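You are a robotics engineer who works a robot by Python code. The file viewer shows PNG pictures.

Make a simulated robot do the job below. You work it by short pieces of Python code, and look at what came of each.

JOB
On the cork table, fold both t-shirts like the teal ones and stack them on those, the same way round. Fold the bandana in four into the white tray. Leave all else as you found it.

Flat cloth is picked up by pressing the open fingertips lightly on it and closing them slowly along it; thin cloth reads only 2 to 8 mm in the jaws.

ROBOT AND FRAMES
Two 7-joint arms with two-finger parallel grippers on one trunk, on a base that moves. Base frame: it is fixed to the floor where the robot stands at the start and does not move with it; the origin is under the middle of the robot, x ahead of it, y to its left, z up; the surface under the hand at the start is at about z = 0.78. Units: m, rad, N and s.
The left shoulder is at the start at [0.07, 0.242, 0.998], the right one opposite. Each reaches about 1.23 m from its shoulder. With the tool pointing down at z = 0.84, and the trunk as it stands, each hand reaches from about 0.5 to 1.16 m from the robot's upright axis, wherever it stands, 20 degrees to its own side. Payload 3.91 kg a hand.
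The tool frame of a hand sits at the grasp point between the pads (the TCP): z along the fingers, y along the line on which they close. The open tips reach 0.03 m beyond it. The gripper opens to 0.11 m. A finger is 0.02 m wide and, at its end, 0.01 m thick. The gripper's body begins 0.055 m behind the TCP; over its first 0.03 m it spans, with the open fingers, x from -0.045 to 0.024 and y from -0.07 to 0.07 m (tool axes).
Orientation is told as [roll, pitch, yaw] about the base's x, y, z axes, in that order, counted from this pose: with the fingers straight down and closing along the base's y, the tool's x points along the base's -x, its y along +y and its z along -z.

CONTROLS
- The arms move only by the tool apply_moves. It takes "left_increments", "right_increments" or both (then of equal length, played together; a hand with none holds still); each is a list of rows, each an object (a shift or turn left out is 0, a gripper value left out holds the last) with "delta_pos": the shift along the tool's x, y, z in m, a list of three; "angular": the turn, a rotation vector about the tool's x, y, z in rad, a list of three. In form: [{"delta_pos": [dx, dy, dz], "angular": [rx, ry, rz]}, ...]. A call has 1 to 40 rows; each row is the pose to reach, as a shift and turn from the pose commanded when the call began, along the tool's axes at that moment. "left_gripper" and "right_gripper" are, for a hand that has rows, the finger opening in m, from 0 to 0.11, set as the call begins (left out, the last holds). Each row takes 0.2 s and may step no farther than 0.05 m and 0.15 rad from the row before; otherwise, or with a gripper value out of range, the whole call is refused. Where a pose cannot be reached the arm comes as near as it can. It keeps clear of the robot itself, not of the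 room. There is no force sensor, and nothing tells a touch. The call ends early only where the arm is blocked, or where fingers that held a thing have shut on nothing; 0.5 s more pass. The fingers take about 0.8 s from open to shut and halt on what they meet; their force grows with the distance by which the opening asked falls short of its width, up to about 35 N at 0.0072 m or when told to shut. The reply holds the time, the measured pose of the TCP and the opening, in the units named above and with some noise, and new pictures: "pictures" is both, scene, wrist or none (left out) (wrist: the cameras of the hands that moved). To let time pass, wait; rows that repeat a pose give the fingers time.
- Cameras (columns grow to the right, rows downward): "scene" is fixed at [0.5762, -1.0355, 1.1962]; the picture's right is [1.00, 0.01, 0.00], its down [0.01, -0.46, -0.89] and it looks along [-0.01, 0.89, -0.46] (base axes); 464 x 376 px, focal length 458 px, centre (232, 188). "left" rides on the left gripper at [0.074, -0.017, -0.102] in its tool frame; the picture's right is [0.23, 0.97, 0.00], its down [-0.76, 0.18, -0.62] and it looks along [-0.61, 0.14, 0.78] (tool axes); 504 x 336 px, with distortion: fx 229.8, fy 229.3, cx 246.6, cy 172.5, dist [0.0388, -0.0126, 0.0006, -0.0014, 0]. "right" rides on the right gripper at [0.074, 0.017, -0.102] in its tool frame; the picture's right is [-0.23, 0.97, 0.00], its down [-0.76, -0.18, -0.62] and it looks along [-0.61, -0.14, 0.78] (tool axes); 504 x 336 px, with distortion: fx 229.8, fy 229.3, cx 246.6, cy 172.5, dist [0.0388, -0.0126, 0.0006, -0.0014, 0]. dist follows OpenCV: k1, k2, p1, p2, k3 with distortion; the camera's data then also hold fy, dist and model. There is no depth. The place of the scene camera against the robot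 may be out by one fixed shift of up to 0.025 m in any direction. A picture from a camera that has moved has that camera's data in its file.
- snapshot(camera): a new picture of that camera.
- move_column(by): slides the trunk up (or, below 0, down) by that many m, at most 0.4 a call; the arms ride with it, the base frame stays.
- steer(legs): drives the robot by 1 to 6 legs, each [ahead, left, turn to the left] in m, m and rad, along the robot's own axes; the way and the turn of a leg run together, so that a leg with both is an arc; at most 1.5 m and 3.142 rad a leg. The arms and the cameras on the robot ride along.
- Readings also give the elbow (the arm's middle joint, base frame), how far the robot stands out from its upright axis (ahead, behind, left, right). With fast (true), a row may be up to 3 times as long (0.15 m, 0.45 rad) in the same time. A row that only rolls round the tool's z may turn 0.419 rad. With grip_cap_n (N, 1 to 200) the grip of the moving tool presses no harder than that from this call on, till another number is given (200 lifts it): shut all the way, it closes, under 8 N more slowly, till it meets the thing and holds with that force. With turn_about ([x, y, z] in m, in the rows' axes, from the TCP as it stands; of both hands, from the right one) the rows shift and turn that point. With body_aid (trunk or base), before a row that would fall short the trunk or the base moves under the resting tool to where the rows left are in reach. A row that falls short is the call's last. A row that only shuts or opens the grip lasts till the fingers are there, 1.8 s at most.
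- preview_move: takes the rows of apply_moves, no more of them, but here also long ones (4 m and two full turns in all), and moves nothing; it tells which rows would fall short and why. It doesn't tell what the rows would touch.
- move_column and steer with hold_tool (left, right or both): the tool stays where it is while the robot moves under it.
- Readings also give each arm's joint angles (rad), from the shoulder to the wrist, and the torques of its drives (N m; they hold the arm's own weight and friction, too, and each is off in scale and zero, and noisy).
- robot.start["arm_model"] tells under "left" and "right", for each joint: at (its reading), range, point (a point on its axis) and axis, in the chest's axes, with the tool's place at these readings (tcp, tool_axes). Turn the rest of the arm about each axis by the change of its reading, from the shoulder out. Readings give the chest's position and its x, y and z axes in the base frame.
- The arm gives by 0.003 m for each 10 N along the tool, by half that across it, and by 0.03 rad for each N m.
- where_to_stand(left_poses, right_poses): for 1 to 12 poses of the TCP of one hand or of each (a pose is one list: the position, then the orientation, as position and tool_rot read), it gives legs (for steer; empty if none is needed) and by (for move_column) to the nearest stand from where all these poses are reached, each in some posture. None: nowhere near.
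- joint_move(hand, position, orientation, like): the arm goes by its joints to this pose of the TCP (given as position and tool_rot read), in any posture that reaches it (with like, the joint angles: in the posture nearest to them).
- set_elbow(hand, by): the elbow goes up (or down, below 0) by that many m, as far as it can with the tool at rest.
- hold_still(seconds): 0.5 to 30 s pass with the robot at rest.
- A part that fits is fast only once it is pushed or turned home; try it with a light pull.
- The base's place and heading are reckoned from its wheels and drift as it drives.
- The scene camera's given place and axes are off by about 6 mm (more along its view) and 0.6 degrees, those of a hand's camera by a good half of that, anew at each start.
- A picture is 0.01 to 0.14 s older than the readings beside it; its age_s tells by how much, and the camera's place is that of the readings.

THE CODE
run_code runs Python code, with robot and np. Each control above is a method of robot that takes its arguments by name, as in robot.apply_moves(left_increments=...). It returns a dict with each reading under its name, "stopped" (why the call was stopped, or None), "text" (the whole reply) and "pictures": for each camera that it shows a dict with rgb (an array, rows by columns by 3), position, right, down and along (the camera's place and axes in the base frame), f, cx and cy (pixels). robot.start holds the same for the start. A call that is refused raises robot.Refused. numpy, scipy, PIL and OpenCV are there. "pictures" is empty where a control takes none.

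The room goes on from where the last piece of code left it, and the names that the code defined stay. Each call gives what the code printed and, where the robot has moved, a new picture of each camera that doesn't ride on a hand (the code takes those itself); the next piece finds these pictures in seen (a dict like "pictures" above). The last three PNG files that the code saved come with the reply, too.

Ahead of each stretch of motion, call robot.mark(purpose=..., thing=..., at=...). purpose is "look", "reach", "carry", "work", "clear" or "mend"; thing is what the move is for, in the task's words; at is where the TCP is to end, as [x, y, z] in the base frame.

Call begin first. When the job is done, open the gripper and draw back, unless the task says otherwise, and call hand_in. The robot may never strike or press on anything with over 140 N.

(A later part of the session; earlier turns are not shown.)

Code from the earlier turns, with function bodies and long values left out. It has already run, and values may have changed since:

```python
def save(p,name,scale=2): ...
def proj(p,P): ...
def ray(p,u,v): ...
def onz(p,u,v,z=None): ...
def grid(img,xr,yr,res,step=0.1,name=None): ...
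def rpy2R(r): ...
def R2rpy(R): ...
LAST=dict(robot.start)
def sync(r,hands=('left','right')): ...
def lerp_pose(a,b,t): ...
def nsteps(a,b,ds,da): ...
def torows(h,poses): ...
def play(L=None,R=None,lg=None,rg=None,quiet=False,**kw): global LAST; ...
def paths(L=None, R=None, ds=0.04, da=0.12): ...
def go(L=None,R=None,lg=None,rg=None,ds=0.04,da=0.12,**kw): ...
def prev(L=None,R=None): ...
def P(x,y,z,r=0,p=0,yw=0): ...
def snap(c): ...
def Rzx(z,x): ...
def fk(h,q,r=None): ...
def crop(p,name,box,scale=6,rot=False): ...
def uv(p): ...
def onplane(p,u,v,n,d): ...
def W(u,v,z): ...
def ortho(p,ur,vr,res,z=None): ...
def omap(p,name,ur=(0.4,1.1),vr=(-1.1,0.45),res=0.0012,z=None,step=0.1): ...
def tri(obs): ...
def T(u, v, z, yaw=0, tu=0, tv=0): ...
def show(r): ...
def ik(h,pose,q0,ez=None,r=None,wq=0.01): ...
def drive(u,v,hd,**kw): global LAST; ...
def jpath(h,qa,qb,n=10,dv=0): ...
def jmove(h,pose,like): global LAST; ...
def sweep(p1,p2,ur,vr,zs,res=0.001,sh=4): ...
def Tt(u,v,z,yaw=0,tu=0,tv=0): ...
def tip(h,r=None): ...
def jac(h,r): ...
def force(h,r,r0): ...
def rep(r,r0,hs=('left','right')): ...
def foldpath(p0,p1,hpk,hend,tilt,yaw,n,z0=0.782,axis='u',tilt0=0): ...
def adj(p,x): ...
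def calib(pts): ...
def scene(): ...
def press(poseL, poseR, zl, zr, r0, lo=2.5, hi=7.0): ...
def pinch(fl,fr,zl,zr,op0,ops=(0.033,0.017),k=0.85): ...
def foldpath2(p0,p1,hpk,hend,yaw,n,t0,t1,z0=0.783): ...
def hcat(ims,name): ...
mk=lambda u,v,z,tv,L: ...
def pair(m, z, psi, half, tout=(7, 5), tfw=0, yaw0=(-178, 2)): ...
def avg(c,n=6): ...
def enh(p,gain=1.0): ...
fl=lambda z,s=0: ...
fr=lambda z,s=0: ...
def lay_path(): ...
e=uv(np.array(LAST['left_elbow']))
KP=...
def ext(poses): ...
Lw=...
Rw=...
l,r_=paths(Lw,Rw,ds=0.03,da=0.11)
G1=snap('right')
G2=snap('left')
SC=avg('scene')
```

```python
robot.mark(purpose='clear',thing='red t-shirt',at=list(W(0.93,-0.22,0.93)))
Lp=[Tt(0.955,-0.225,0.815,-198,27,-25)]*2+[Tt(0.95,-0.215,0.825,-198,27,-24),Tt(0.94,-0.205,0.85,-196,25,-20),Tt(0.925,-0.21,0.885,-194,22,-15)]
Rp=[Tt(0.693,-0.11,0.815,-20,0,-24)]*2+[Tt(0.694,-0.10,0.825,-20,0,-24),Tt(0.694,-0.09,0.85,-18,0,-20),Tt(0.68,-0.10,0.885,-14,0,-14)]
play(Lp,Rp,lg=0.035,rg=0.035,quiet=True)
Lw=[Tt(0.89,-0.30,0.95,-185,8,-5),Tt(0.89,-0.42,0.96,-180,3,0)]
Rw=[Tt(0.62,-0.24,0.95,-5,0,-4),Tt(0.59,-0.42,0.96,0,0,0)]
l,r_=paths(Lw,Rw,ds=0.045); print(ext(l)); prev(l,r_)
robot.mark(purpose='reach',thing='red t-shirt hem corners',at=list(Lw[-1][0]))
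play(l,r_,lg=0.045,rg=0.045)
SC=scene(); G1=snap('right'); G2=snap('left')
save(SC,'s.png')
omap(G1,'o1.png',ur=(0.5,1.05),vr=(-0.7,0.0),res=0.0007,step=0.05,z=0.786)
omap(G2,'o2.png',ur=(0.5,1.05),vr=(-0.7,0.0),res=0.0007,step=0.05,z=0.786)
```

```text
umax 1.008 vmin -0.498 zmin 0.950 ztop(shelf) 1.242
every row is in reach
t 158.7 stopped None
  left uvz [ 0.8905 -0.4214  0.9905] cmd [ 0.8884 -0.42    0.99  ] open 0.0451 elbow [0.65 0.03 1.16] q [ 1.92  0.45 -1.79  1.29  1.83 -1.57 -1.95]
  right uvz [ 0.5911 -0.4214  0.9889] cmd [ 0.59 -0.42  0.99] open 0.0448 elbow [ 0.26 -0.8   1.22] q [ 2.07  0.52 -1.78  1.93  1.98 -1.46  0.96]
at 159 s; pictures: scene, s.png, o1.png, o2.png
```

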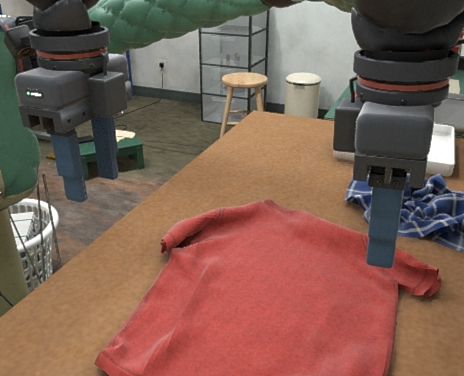

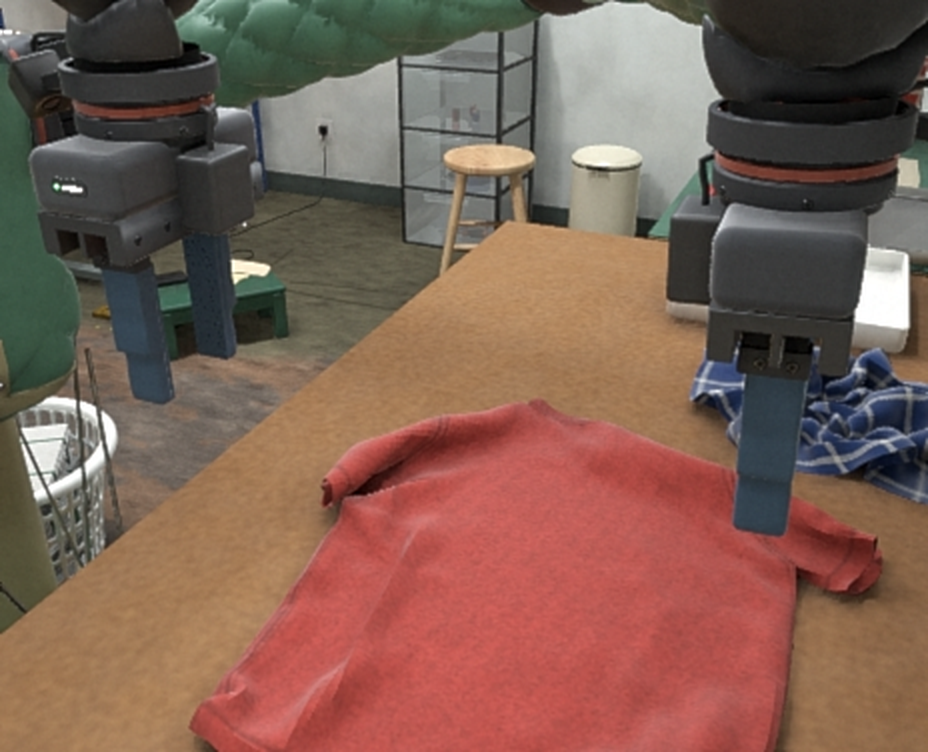

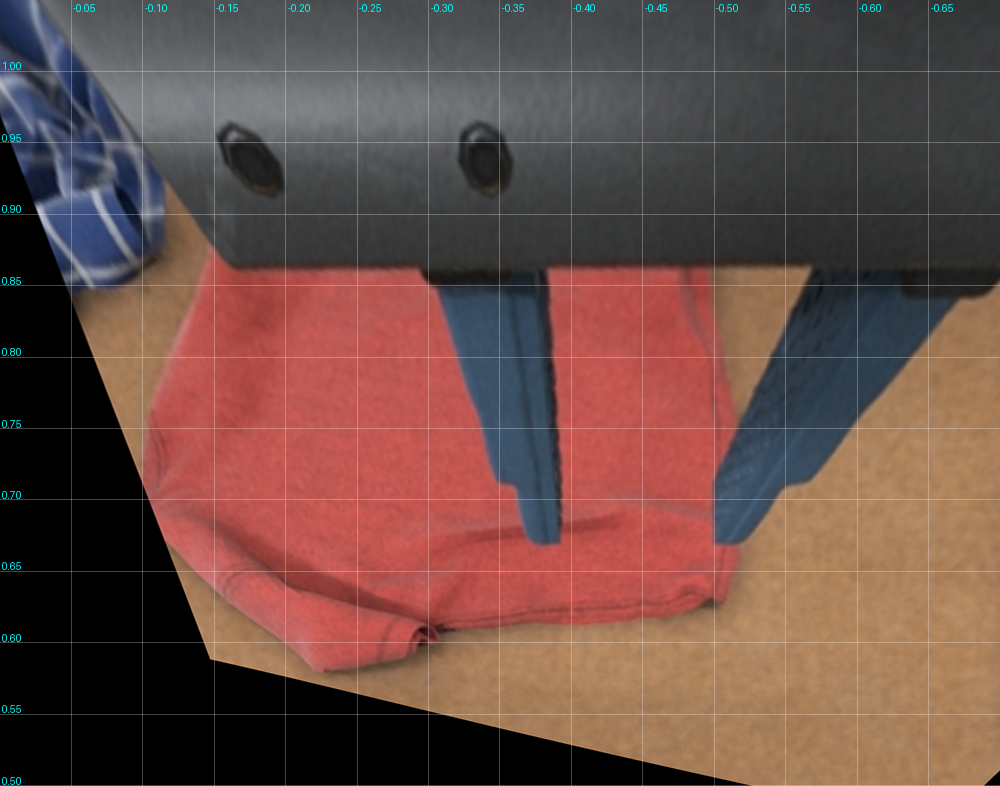

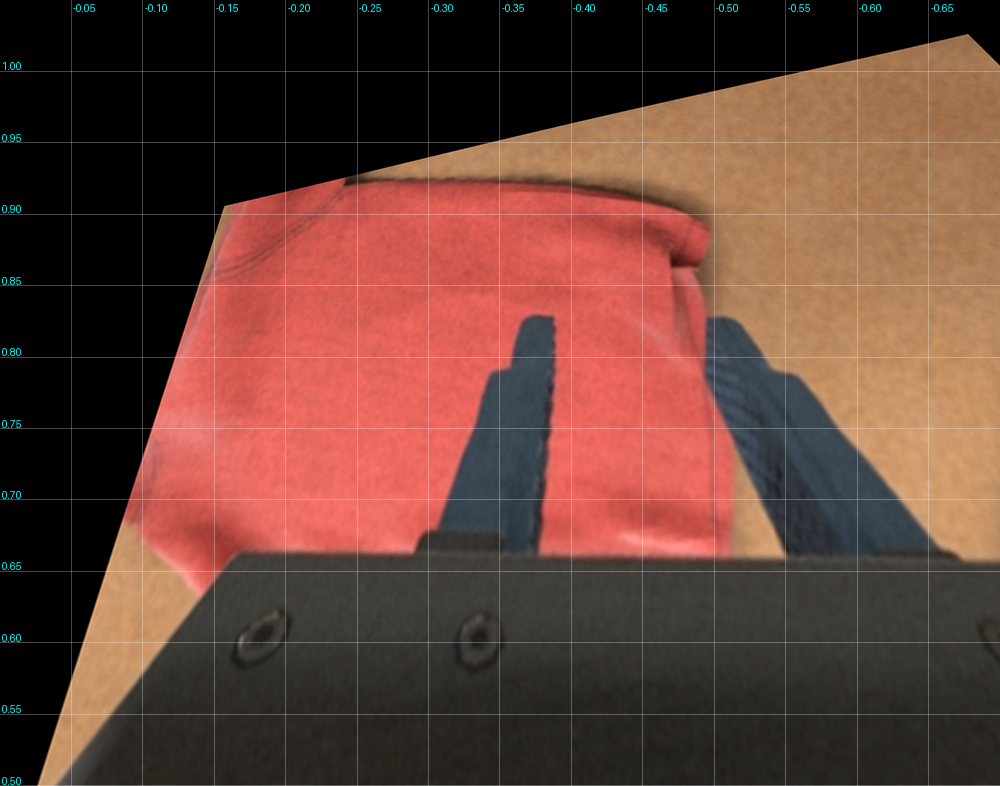

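```python
Lw=[Tt(0.885,-0.485,0.845,-180,0,0)]
Rw=[Tt(0.635,-0.495,0.845,0,0,0)]
l,r_=paths(Lw,Rw,ds=0.035); print(ext(l)); play(l,r_)
G1=avg('right',4); G2=avg('left',4)
crop(enh(G1,1.3),'r.png',(120,30,380,210),4); crop(enh(G2),'l.png',(120,30,380,210),4)
a=omap(enh(G1,1.3),None,ur=(0.57,0.77),vr=(-0.58,-0.38),res=0.00035,step=0.02,z=0.788)
b=omap(enh(G2),None,ur=(0.76,0.96),vr=(-0.58,-0.38),res=0.00035,step=0.02,z=0.788)
hcat([b,a],'o.png')
```

```text
umax 1.010 vmin -0.563 zmin 0.930 ztop(shelf) 1.219
t 160.8 stopped None
  left uvz [ 0.8871 -0.486   0.8745] cmd [ 0.885 -0.485  0.875] open 0.0451 elbow [ 0.66 -0.03  1.11] q [ 1.8   0.35 -1.82  1.2   1.83 -1.48 -1.94]
  right uvz [ 0.6361 -0.4969  0.8735] cmd [ 0.635 -0.495  0.875] open 0.0448 elbow [ 0.27 -0.83  1.16] q [ 1.95  0.56 -1.89  1.87  1.83 -1.37  0.84]
at 161 s; pictures: scene, r.png, l.png, o.png
```

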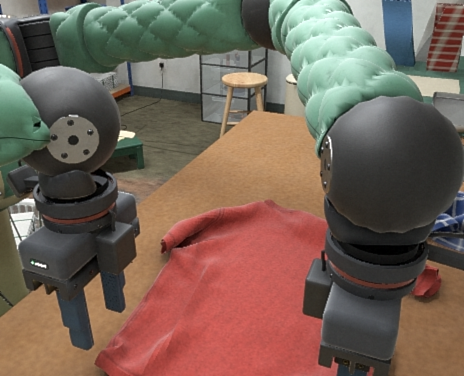

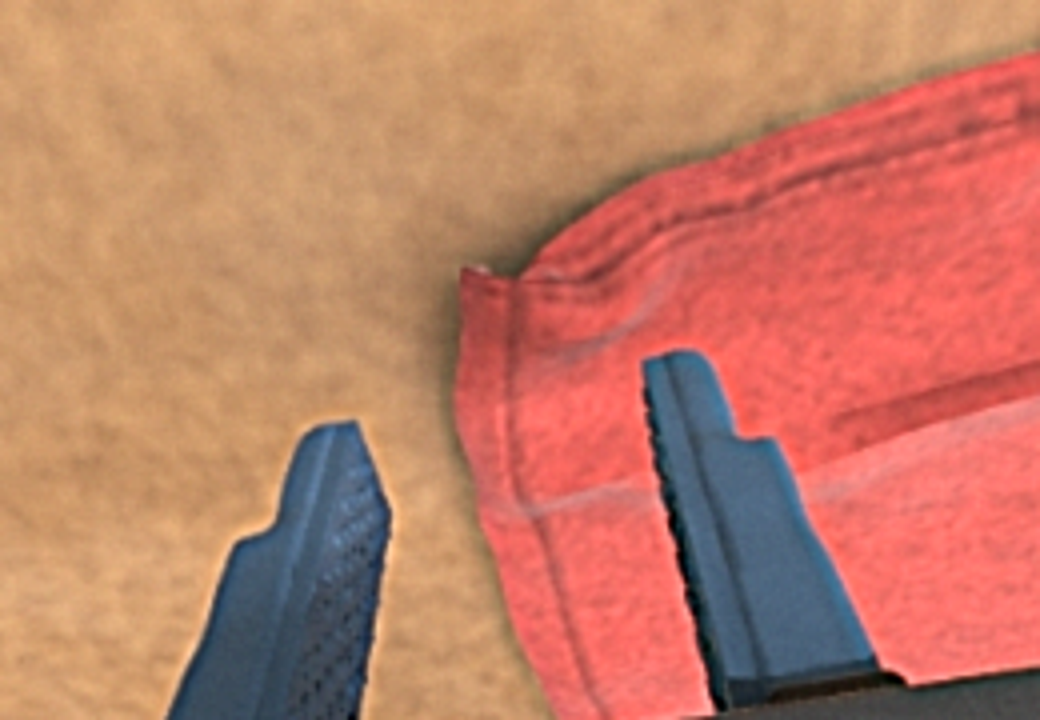

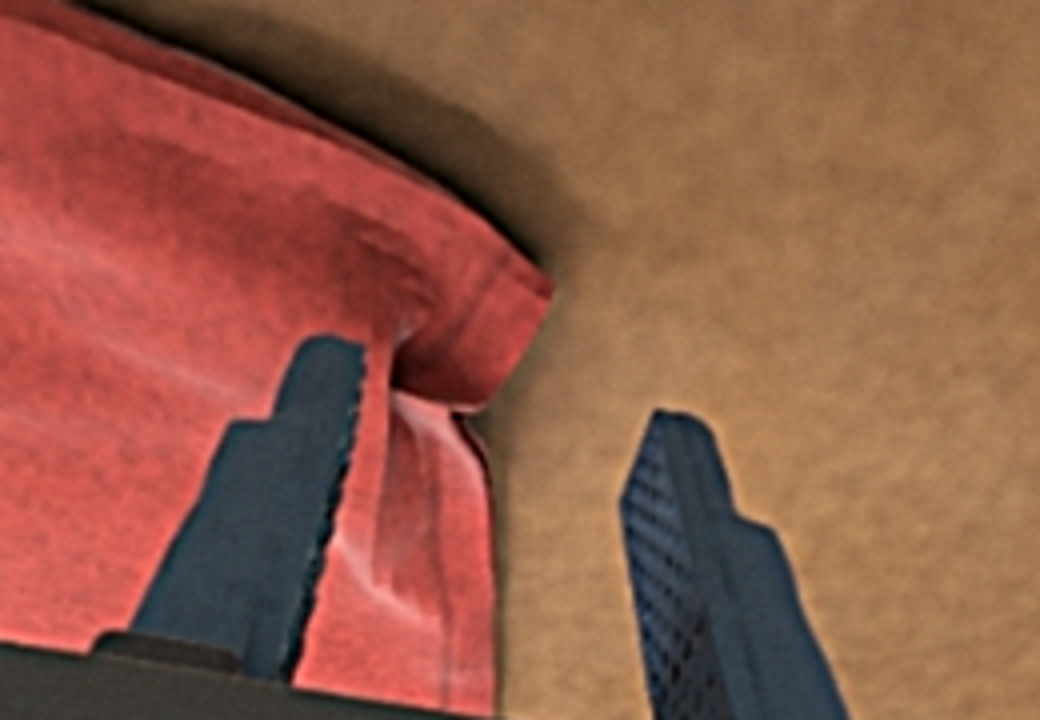

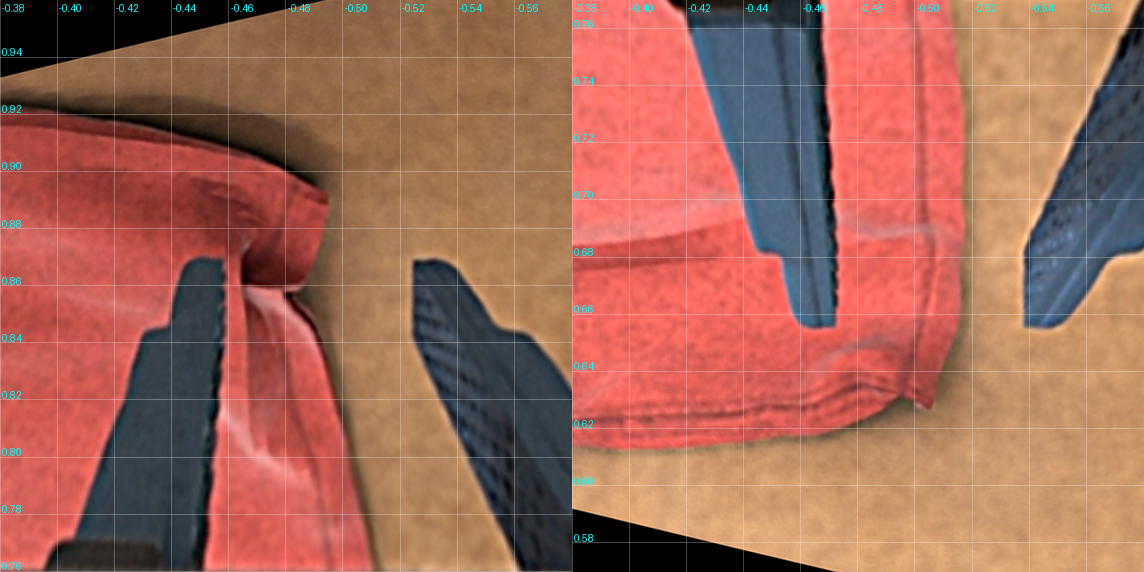

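```python
gl=(0.891,-0.480); gr=(0.633,-0.495)
fl=lambda z,s=0: Tt(gl[0],gl[1]+s,z,-180,0,2)
fr=lambda z,s=0: Tt(gr[0],gr[1]+s,z,0,0,2)
l,r_=paths([fl(0.815),fl(0.795)],[fr(0.815),fr(0.795)],ds=[0.03,0.012])
r0=play(l,r_,lg=0.04,rg=0.04,quiet=True); rep(r0,r0)
zl,zr=press(fl,fr,0.7815,0.783,r0)
s=pinch(fl,fr,zl,zr,0.04,ops=(0.027,0.014))
G1=snap('right'); G2=snap('left')
crop(G1,'r.png',(150,60,360,200),4); crop(G2,'l.png',(150,60,360,200),4)
if min(LAST['left_opening'],LAST['right_opening'])>0.0015:
    Lw=[Tt(0.895,-0.45,0.82,-180,2,0),Tt(0.902,-0.38,0.93,-180,3,-8),Tt(0.902,-0.27,1.10,-180,3,-28),Tt(0.902,-0.23,1.215,-180,3,-46)]
    Rw=[Tt(0.626,-0.465,0.82,0,2,0),Tt(0.608,-0.385,0.93,0,6,0),Tt(0.604,-0.27,1.10,0,14,0),Tt(0.604,-0.23,1.215,0,22,0)]
    l,r_=paths(Lw,Rw,ds=[0.015,0.03,0.035,0.03]); print(ext(l),ext(r_)); prev(l,r_)
    robot.mark(purpose='work',thing='red t-shirt: lift by the hem',at=list(Lw[-1][0]))
    play(l,r_)
SC=scene(); save(SC,'s.png')
```

```text
left tip [ 0.8931 -0.4811  0.7947] lag [ 2.1 -1.1 -0.3] F [ 0.  0. -0.] open 0.0399 [52.9  0.5 12.6 -4.5]
right tip [ 0.6341 -0.4963  0.7937] lag [ 1.1 -1.3 -1.3] F [ 0.  0. -0.] open 0.0399 [48.  -1.5 18.  -4.4]
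left tip [ 0.8936 -0.481   0.7825] lag [ 2.6 -1.   1. ] F [-1.5  1.7  1.8] open 0.0399 [51.9 -0.1 11.7 -4.8]
right tip [ 0.6336 -0.496   0.7828] lag [ 0.6 -1.  -0.2] F [ 2.2  0.9 -0.9] open 0.0399 [48.5 -1.  17.6 -3.8]
left tip [ 0.8929 -0.4805  0.7816] lag [ 1.9 -0.5  1.1] F [-0.9  1.7  2.9] open 0.0399 [50.6 -0.3 11.6 -4.3]
right tip [ 0.6337 -0.496   0.7819] lag [ 0.7 -1.   0.9] F [0.8 0.  4. ] open 0.0399 [45.  -1.5 16.2 -3.6]
open 0.0032 0.0032 None
umax 1.022 vmin -0.541 zmin 0.876 ztop(shelf) 1.430 umax 0.690 vmin -0.556 zmin 0.877 ztop(shelf) 1.176
every row is in reach
t 171.7 stopped None
  left uvz [ 0.9013 -0.2079  1.2363] cmd [ 0.9006 -0.2084  1.2358] open 0.0032 elbow [0.6  0.27 1.15] q [ 1.98  0.9  -1.45  1.41  2.16 -1.33 -2.13]
  right uvz [ 0.5929 -0.2289  1.2418] cmd [ 0.5928 -0.23    1.2428] open 0.0032 elbow [ 0.27 -0.66  1.36] q [ 2.34  0.26 -1.56  1.74  1.98 -1.47  1.13]
at 172 s; pictures: scene, r.png, l.png, s.png
```

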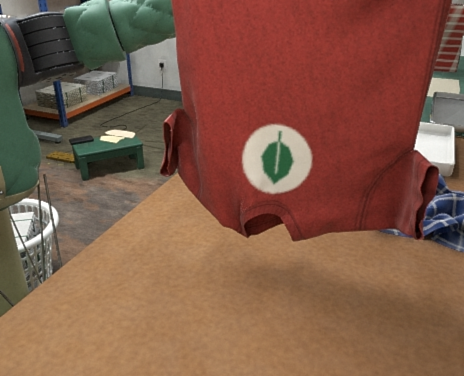

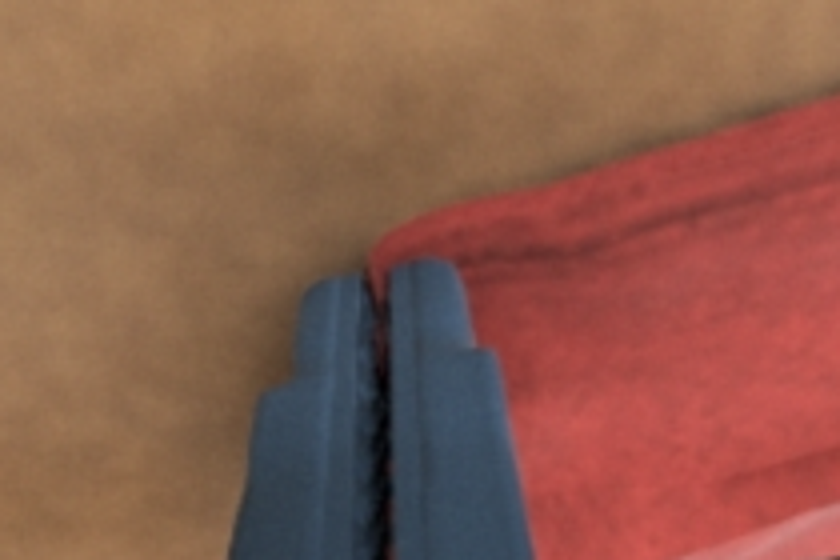

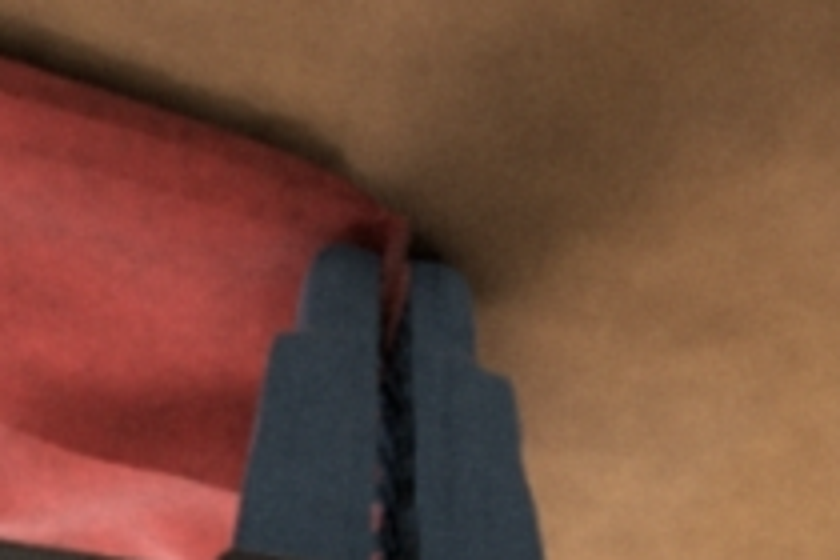

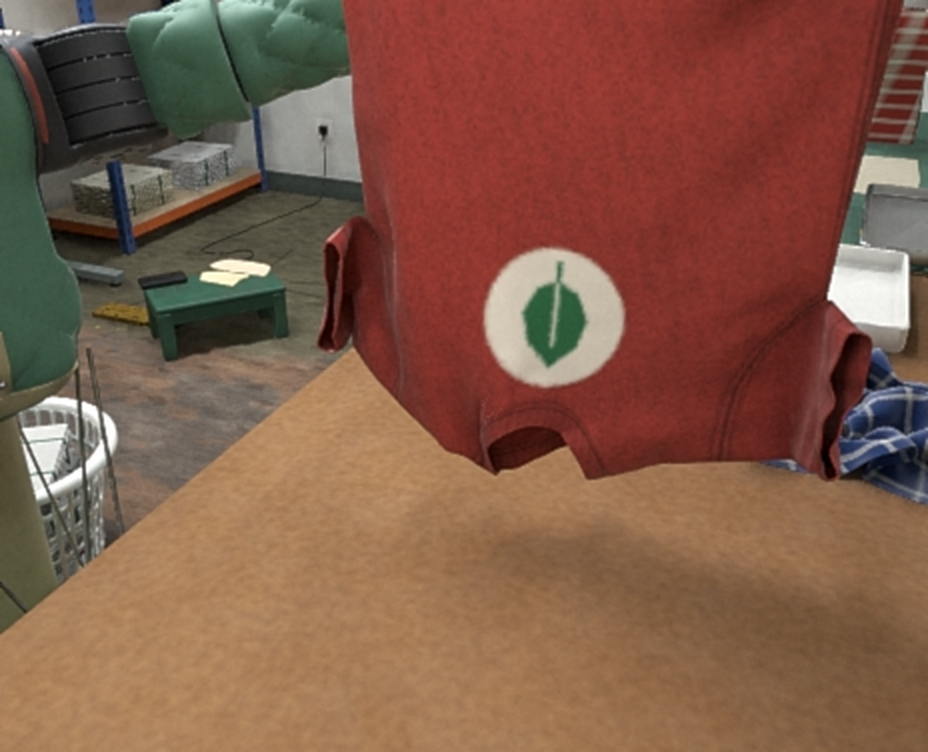

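```python
G1=snap('right'); G2=snap('left')
save(G1,'r.png'); save(G2,'l.png')
crop(enh(avg('scene'),1.3),'s.png',(140,80,464,260),4)
```

```text
at 177 s; pictures: r.png, l.png, s.png
```

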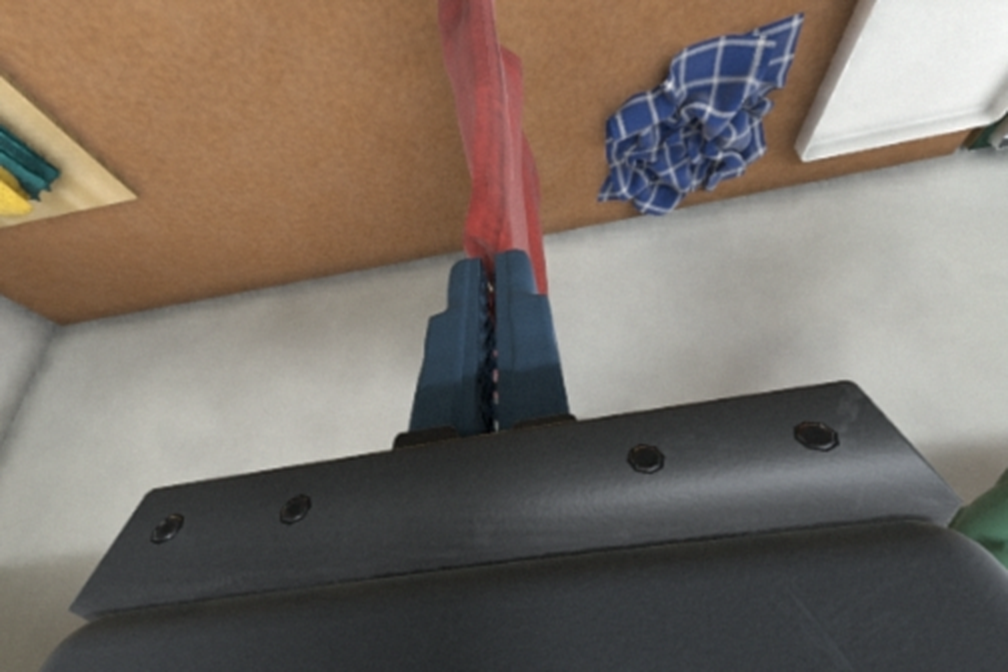

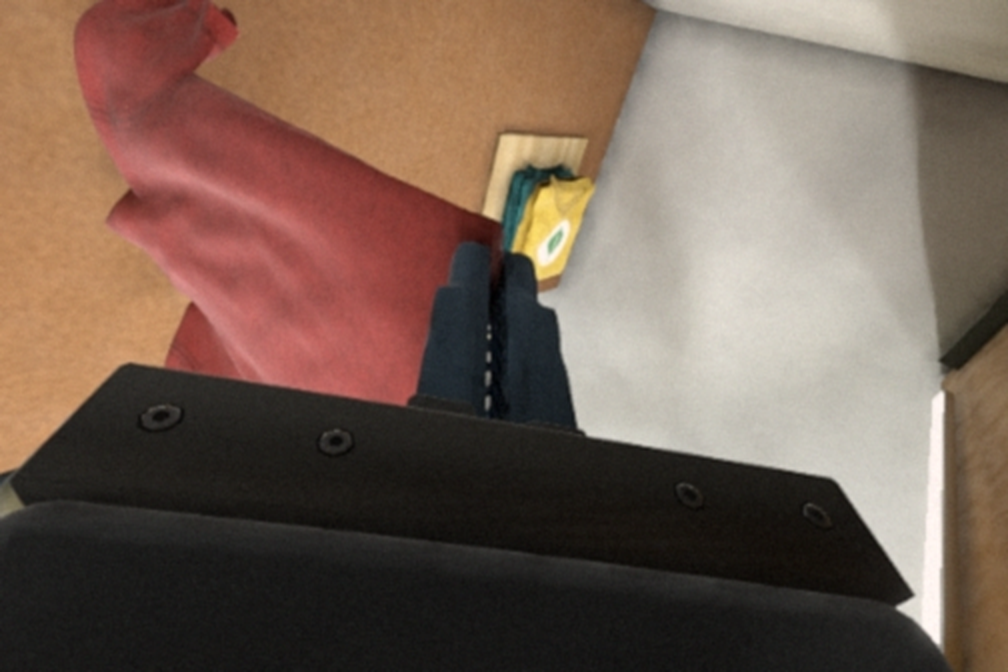

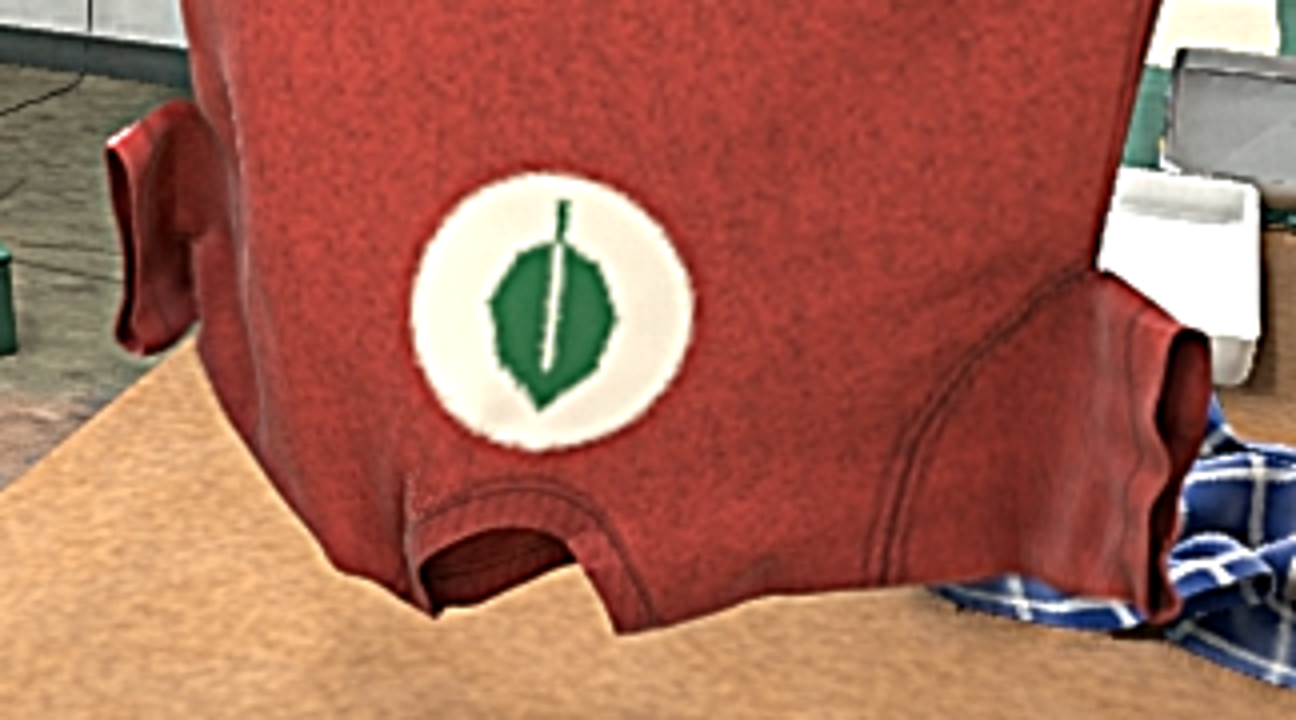

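```python
Lw=[Tt(0.902,-0.175,1.195,-180,3,-43),Tt(0.902,-0.215,1.15,-180,3,-36),Tt(0.902,-0.29,1.085,-180,3,-24),Tt(0.902,-0.42,0.965,-180,3,-2),Tt(0.902,-0.55,0.845,-180,3,16),Tt(0.903,-0.59,0.808,-180,3,22)]
Rw=[Tt(0.604,-0.175,1.195,0,20,0),Tt(0.604,-0.215,1.15,0,18,0),Tt(0.604,-0.29,1.085,0,14,2),Tt(0.604,-0.42,0.965,0,8,10),Tt(0.604,-0.55,0.845,0,3,20),Tt(0.603,-0.59,0.808,0,2,24)]
l,r_=paths(Lw,Rw,ds=0.03); print(len(l),ext(l),ext(r_)); prev(l,r_)
robot.mark(purpose='work',thing='red t-shirt: lay flat',at=list(Lw[-1][0]))
play(l,r_)
SC=scene(); G1=snap('right'); G2=snap('left')
save(SC,'s.png');save(G1,'r.png'); save(G2,'l.png')
```

```text
25 umax 1.022 vmin -0.734 zmin 0.855 ztop(shelf) 1.424 umax 0.658 vmin -0.741 zmin 0.853 ztop(shelf) 1.144
every row is in reach
t 182.9 stopped None
  left uvz [ 0.9024 -0.6036  0.8374] cmd [ 0.9015 -0.6012  0.8358] open 0.0032 elbow [ 0.59 -0.26  1.06] q [ 1.71 -0.1  -1.95  0.58  1.72 -1.77 -2.13]
  right uvz [ 0.6026 -0.6051  0.8346] cmd [ 0.602  -0.6022  0.8354] open 0.0032 elbow [ 0.15 -0.92  1.06] q [ 1.75  0.86 -1.77  1.86  2.   -1.23  0.52]
at 183 s; pictures: scene, s.png, r.png, l.png
```

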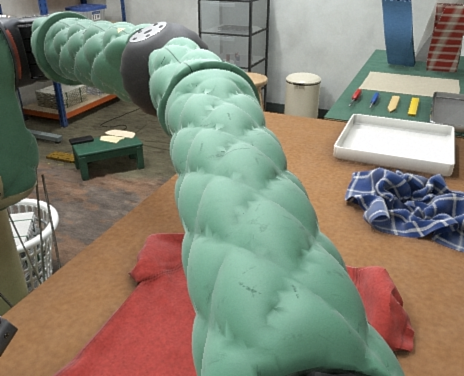

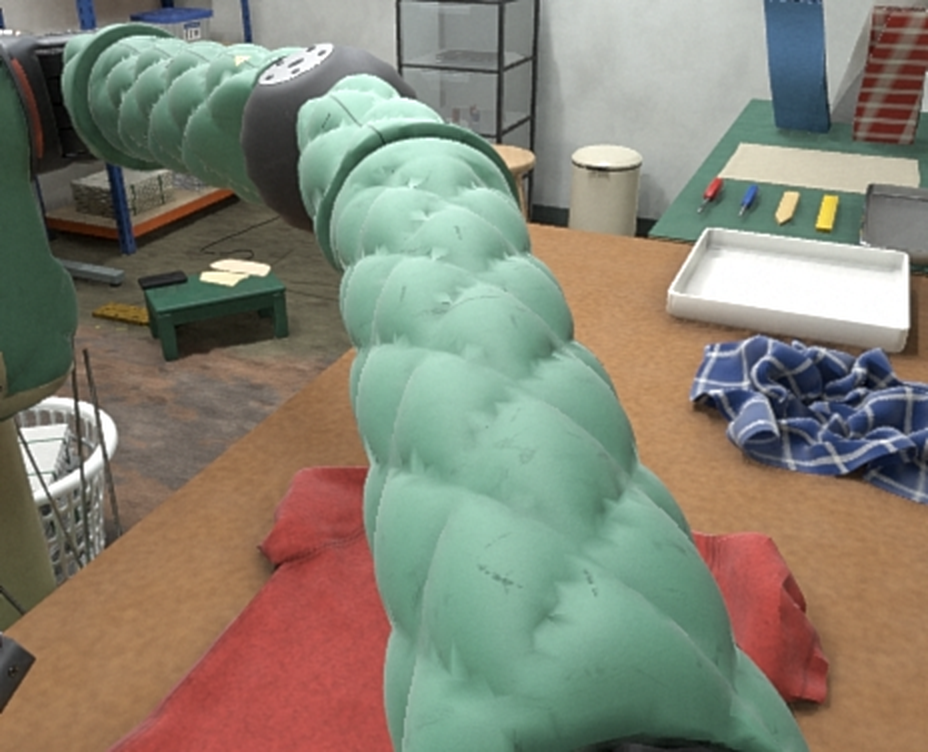

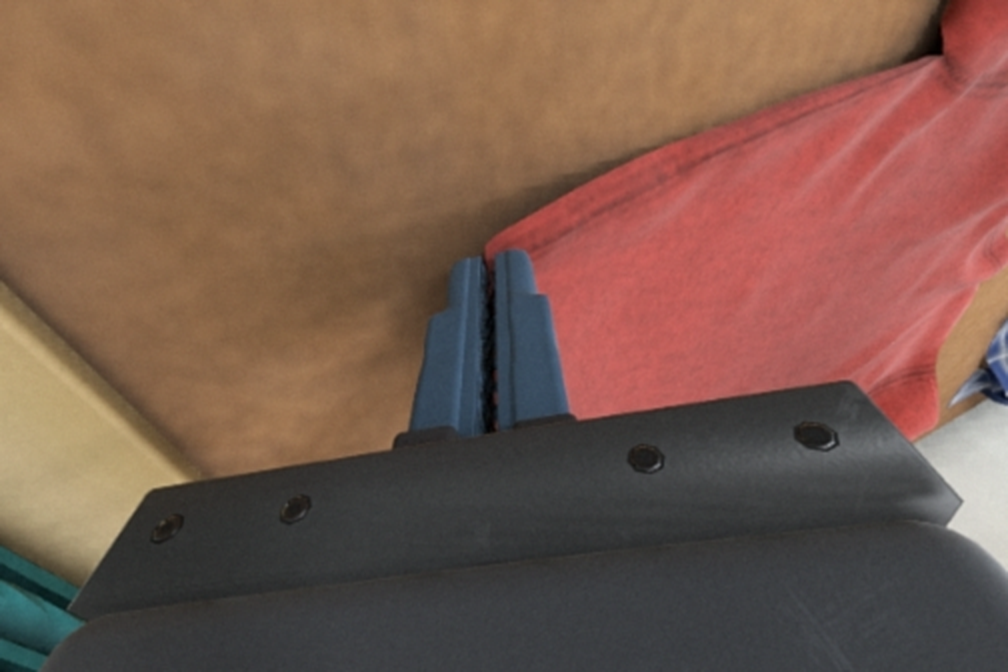

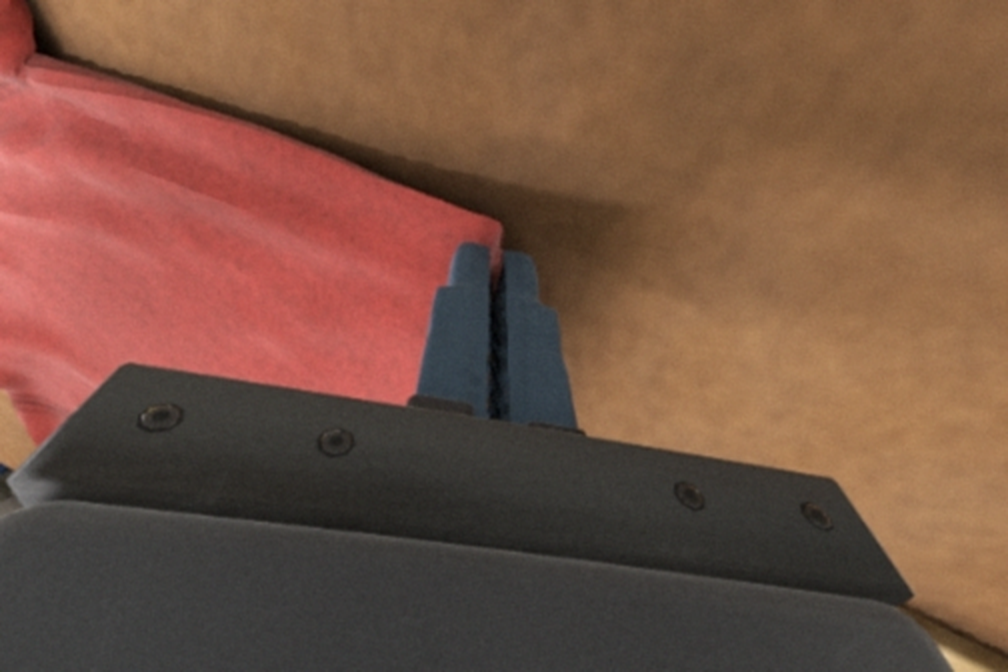

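```python
robot.mark(purpose='clear',thing='red t-shirt',at=list(W(0.9,-0.61,0.9)))
Lp=[Tt(0.903,-0.59,0.806,-180,3,22)]*2+[Tt(0.903,-0.603,0.812,-180,3,20),Tt(0.903,-0.615,0.83,-180,3,14),Tt(0.895,-0.612,0.865,-176,3,7)]
Rp=[Tt(0.603,-0.59,0.806,0,2,24)]*2+[Tt(0.603,-0.603,0.812,0,2,22),Tt(0.603,-0.615,0.83,0,2,15),Tt(0.603,-0.615,0.865,4,2,8)]
play(Lp,Rp,lg=0.03,rg=0.03,quiet=True)
Lw=[Tt(0.85,-0.42,0.96,-140,0,0),Tt(0.76,-0.22,0.99,-105,0,0)]
Rw=[Tt(0.61,-0.61,0.94,45,0,0),Tt(0.62,-0.60,0.97,80,0,0)]
l,r_=paths(Lw,Rw,ds=0.045,da=0.14); print(ext(l),ext(r_)); prev(l,r_)
robot.mark(purpose='reach',thing='red t-shirt near sleeve and hem corner',at=list(W(0.55,-0.28,0.89)))
play(l,r_,lg=0.045,rg=0.045)
SC=avg('scene',3); G1=snap('right'); G2=snap('left')
save(SC,'s.png')
omap(enh(G1,1.2),'o1.png',ur=(0.45,1.05),vr=(-0.7,-0.1),res=0.0007,step=0.05,z=0.786)
omap(enh(G2),'o2.png',ur=(0.45,1.05),vr=(-0.7,-0.1),res=0.0007,step=0.05,z=0.786)
```

```text
umax 1.012 vmin -0.680 zmin 0.955 ztop(shelf) 1.272 umax 0.708 vmin -0.734 zmin 0.952 ztop(shelf) 1.190
every row is in reach
t 188.7 stopped None
  left uvz [ 0.7609 -0.2208  1.0204] cmd [ 0.76 -0.22  1.02] open 0.0451 elbow [0.59 0.26 1.2 ] q [ 2.14  0.85 -1.9   1.82  1.95 -1.58 -0.53]
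  right uvz [ 0.6194 -0.6002  1.0003] cmd [ 0.62 -0.6   1.  ] open 0.0451 elbow [ 0.2  -0.88  1.15] q [ 1.95  0.72 -1.68  1.79  1.87 -1.64 -0.72]
at 189 s; pictures: scene, s.png, o1.png, o2.png
```

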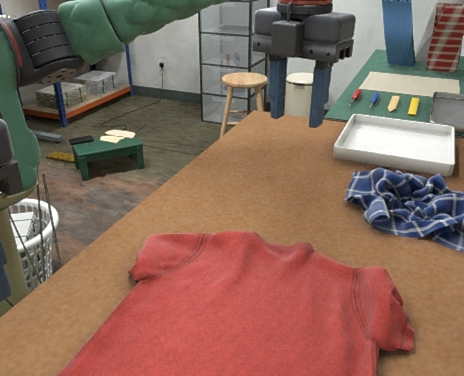

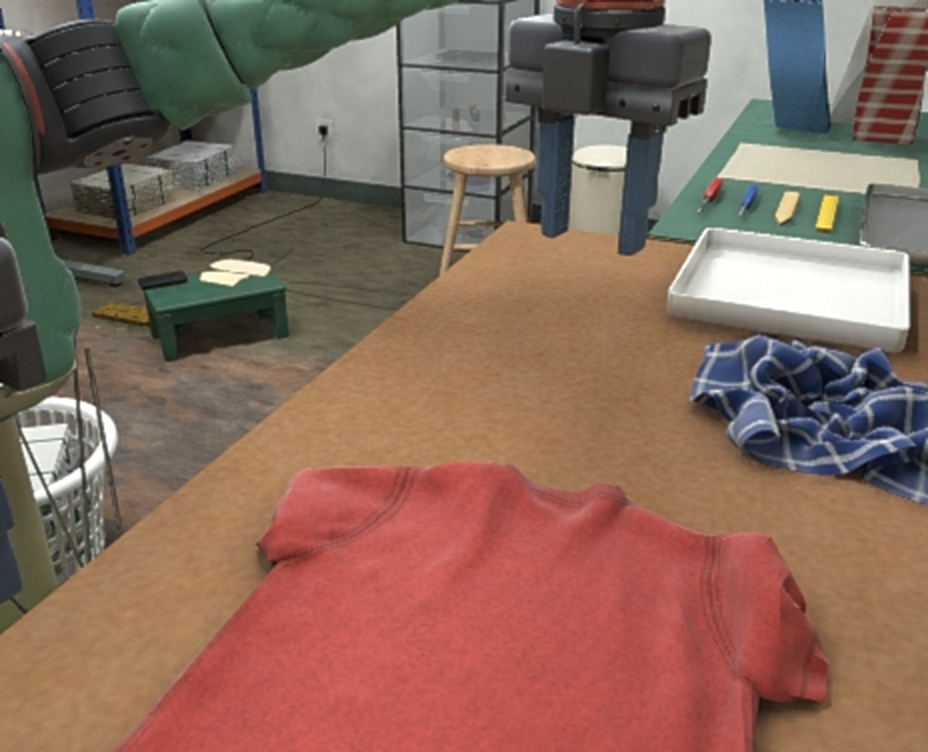

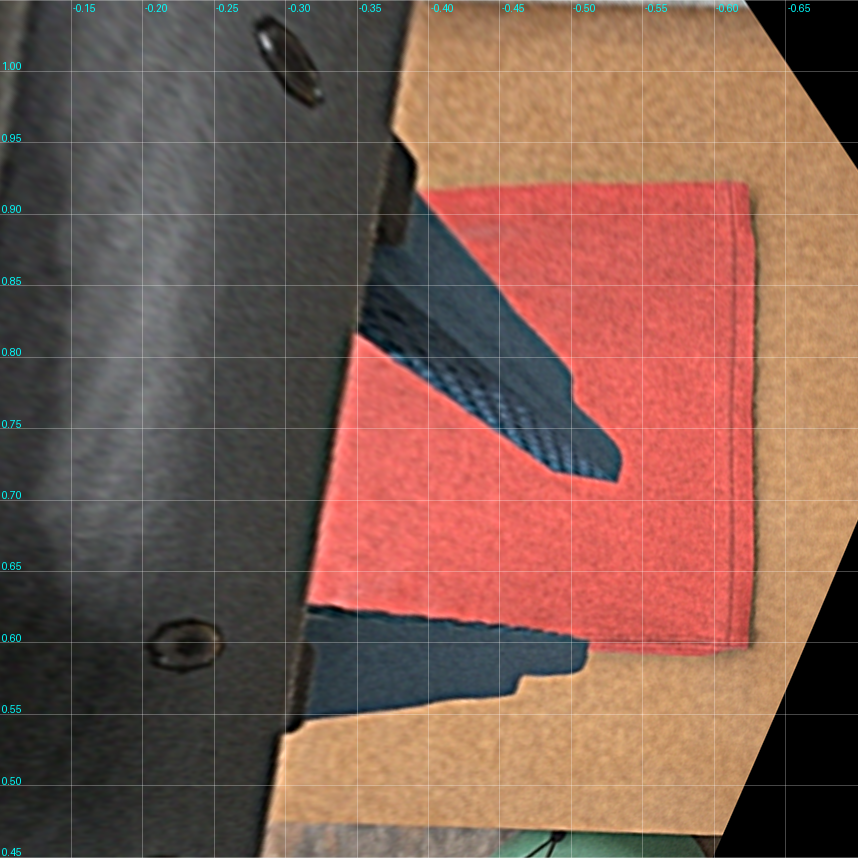

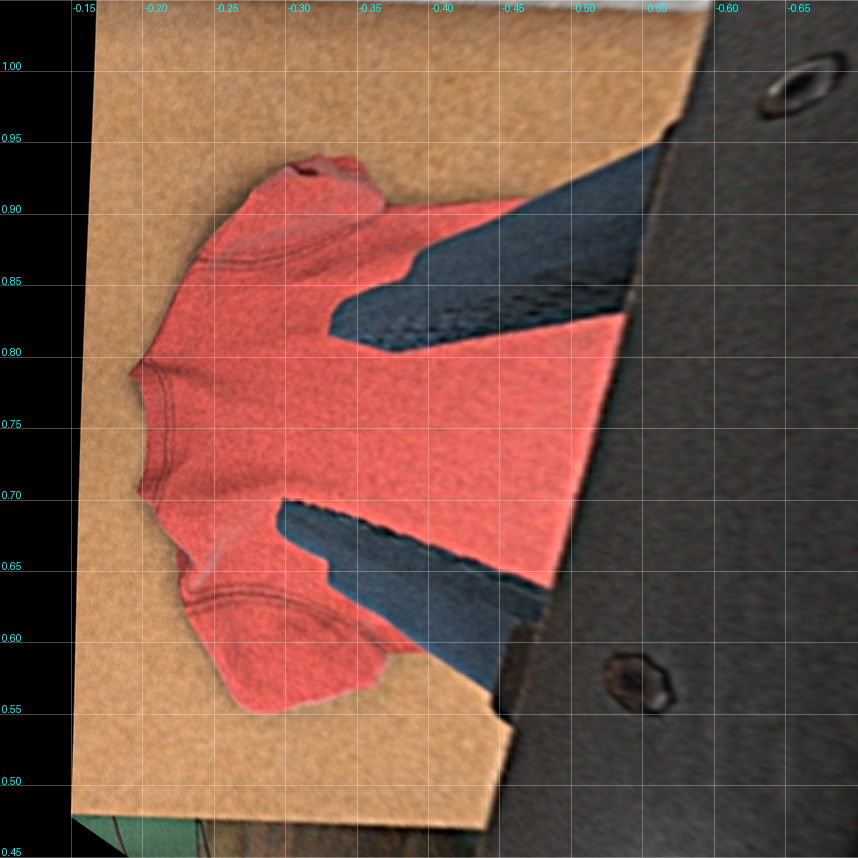

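```python
l,r_=paths([Tt(0.60,-0.26,0.90,-92),Tt(0.568,-0.285,0.845,-88)],[Tt(0.613,-0.607,0.90,88),Tt(0.6115,-0.61,0.845,91)],ds=0.04)
play(l,r_,quiet=True)
G1=snap('right'); G2=avg('left',3)
a=omap(enh(G1,1.2),None,ur=(0.52,0.72),vr=(-0.70,-0.50),res=0.00035,step=0.02,z=0.786)
b=omap(enh(G2),None,ur=(0.50,0.72),vr=(-0.40,-0.18),res=0.00035,step=0.02,z=0.79)
hcat([b,a],'o.png'); save(G2,'l.png')
```

```text
at 191 s; pictures: scene, o.png, l.png
```

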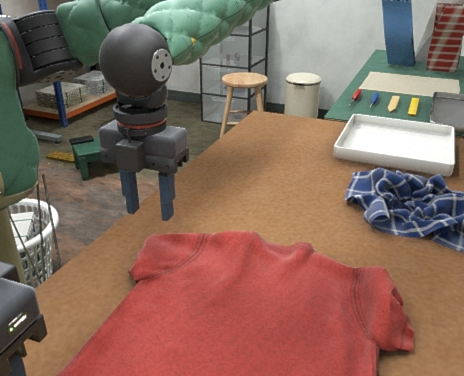

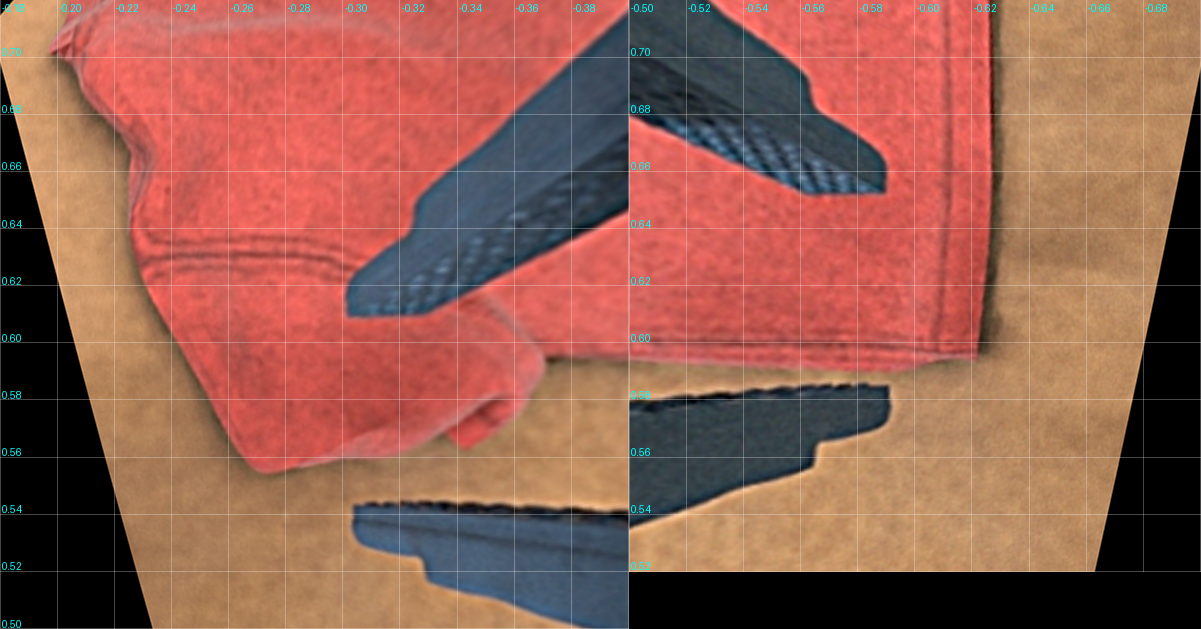

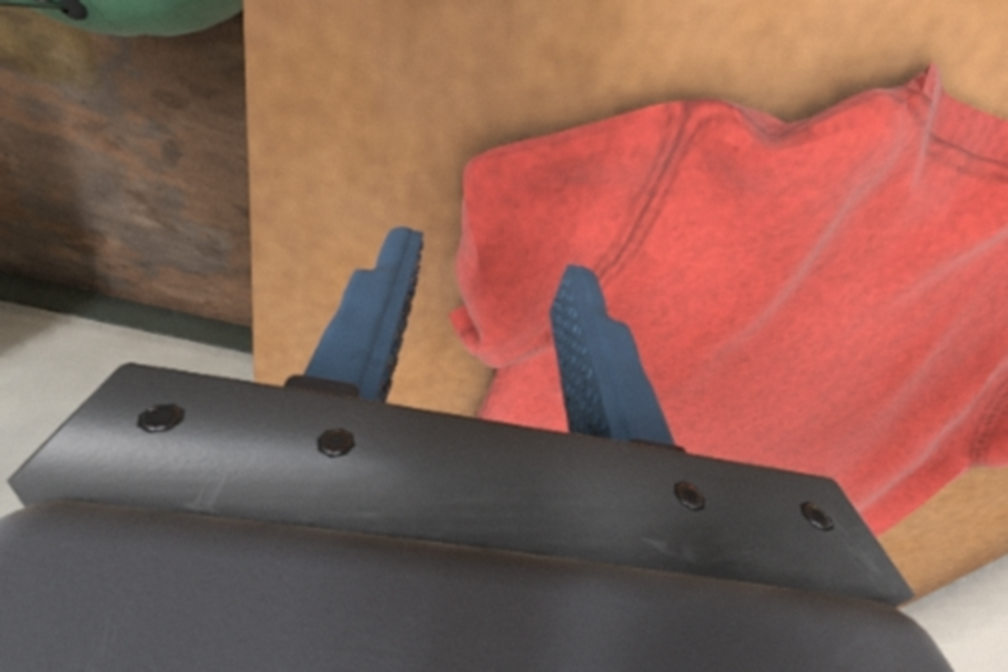

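```python
gl=(0.568,-0.279); gr=(0.610,-0.607)
fl=lambda z,s=0: Tt(gl[0]+s,gl[1],z,-88)
fr=lambda z,s=0: Tt(gr[0]+s,gr[1],z,91)
l,r_=paths([fl(0.815),fl(0.795)],[fr(0.815),fr(0.795)],ds=[0.03,0.012])
r0=play(l,r_,lg=0.045,rg=0.045,quiet=True)
zl,zr=press(fl,fr,0.781,0.7815,r0)
s=pinch(fl,fr,zl,zr,0.045,ops=(0.03,0.016))
robot.mark(purpose='work',thing='red t-shirt: fold near side in',at=list(W(0.76,-0.275,0.835)))
go([Tt(gl[0]+s-0.024,gl[1]+0.003,0.792,-88)],[Tt(gr[0]+s,gr[1],0.786,91)],ds=0.008)
SC=scene(); G2=snap('left'); save(G2,'l.png'); crop(SC,'s.png',(90,200,464,376),3)
```

```text
left tip [ 0.5706 -0.2802  0.7831] lag [ 2.6 -1.2  2.1] F [ 0.  -0.2  7. ] open 0.0451 [29.9 -5.1  8.8 -3.5]
right tip [ 0.611  -0.6087  0.7829] lag [ 1.  -1.7  1.4] F [-2.2  1.4  7.2] open 0.0451 [40.4 -1.3 16.5 -3.8]
open 0.0042 0.0046 None
t 197.7 stopped None
  left uvz [ 0.5645 -0.277   0.8221] cmd [ 0.5614 -0.276   0.822 ] open 0.0042 elbow [0.62 0.2  1.16] q [ 2.02  0.75 -2.02  2.25  1.73 -1.27  0.26]
  right uvz [ 0.6285 -0.6079  0.8155] cmd [ 0.6274 -0.607   0.816 ] open 0.0046 elbow [ 0.21 -0.89  1.07] q [ 1.75  0.74 -1.78  1.84  1.67 -1.45 -0.9 ]
at 198 s; pictures: scene, l.png, s.png
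```

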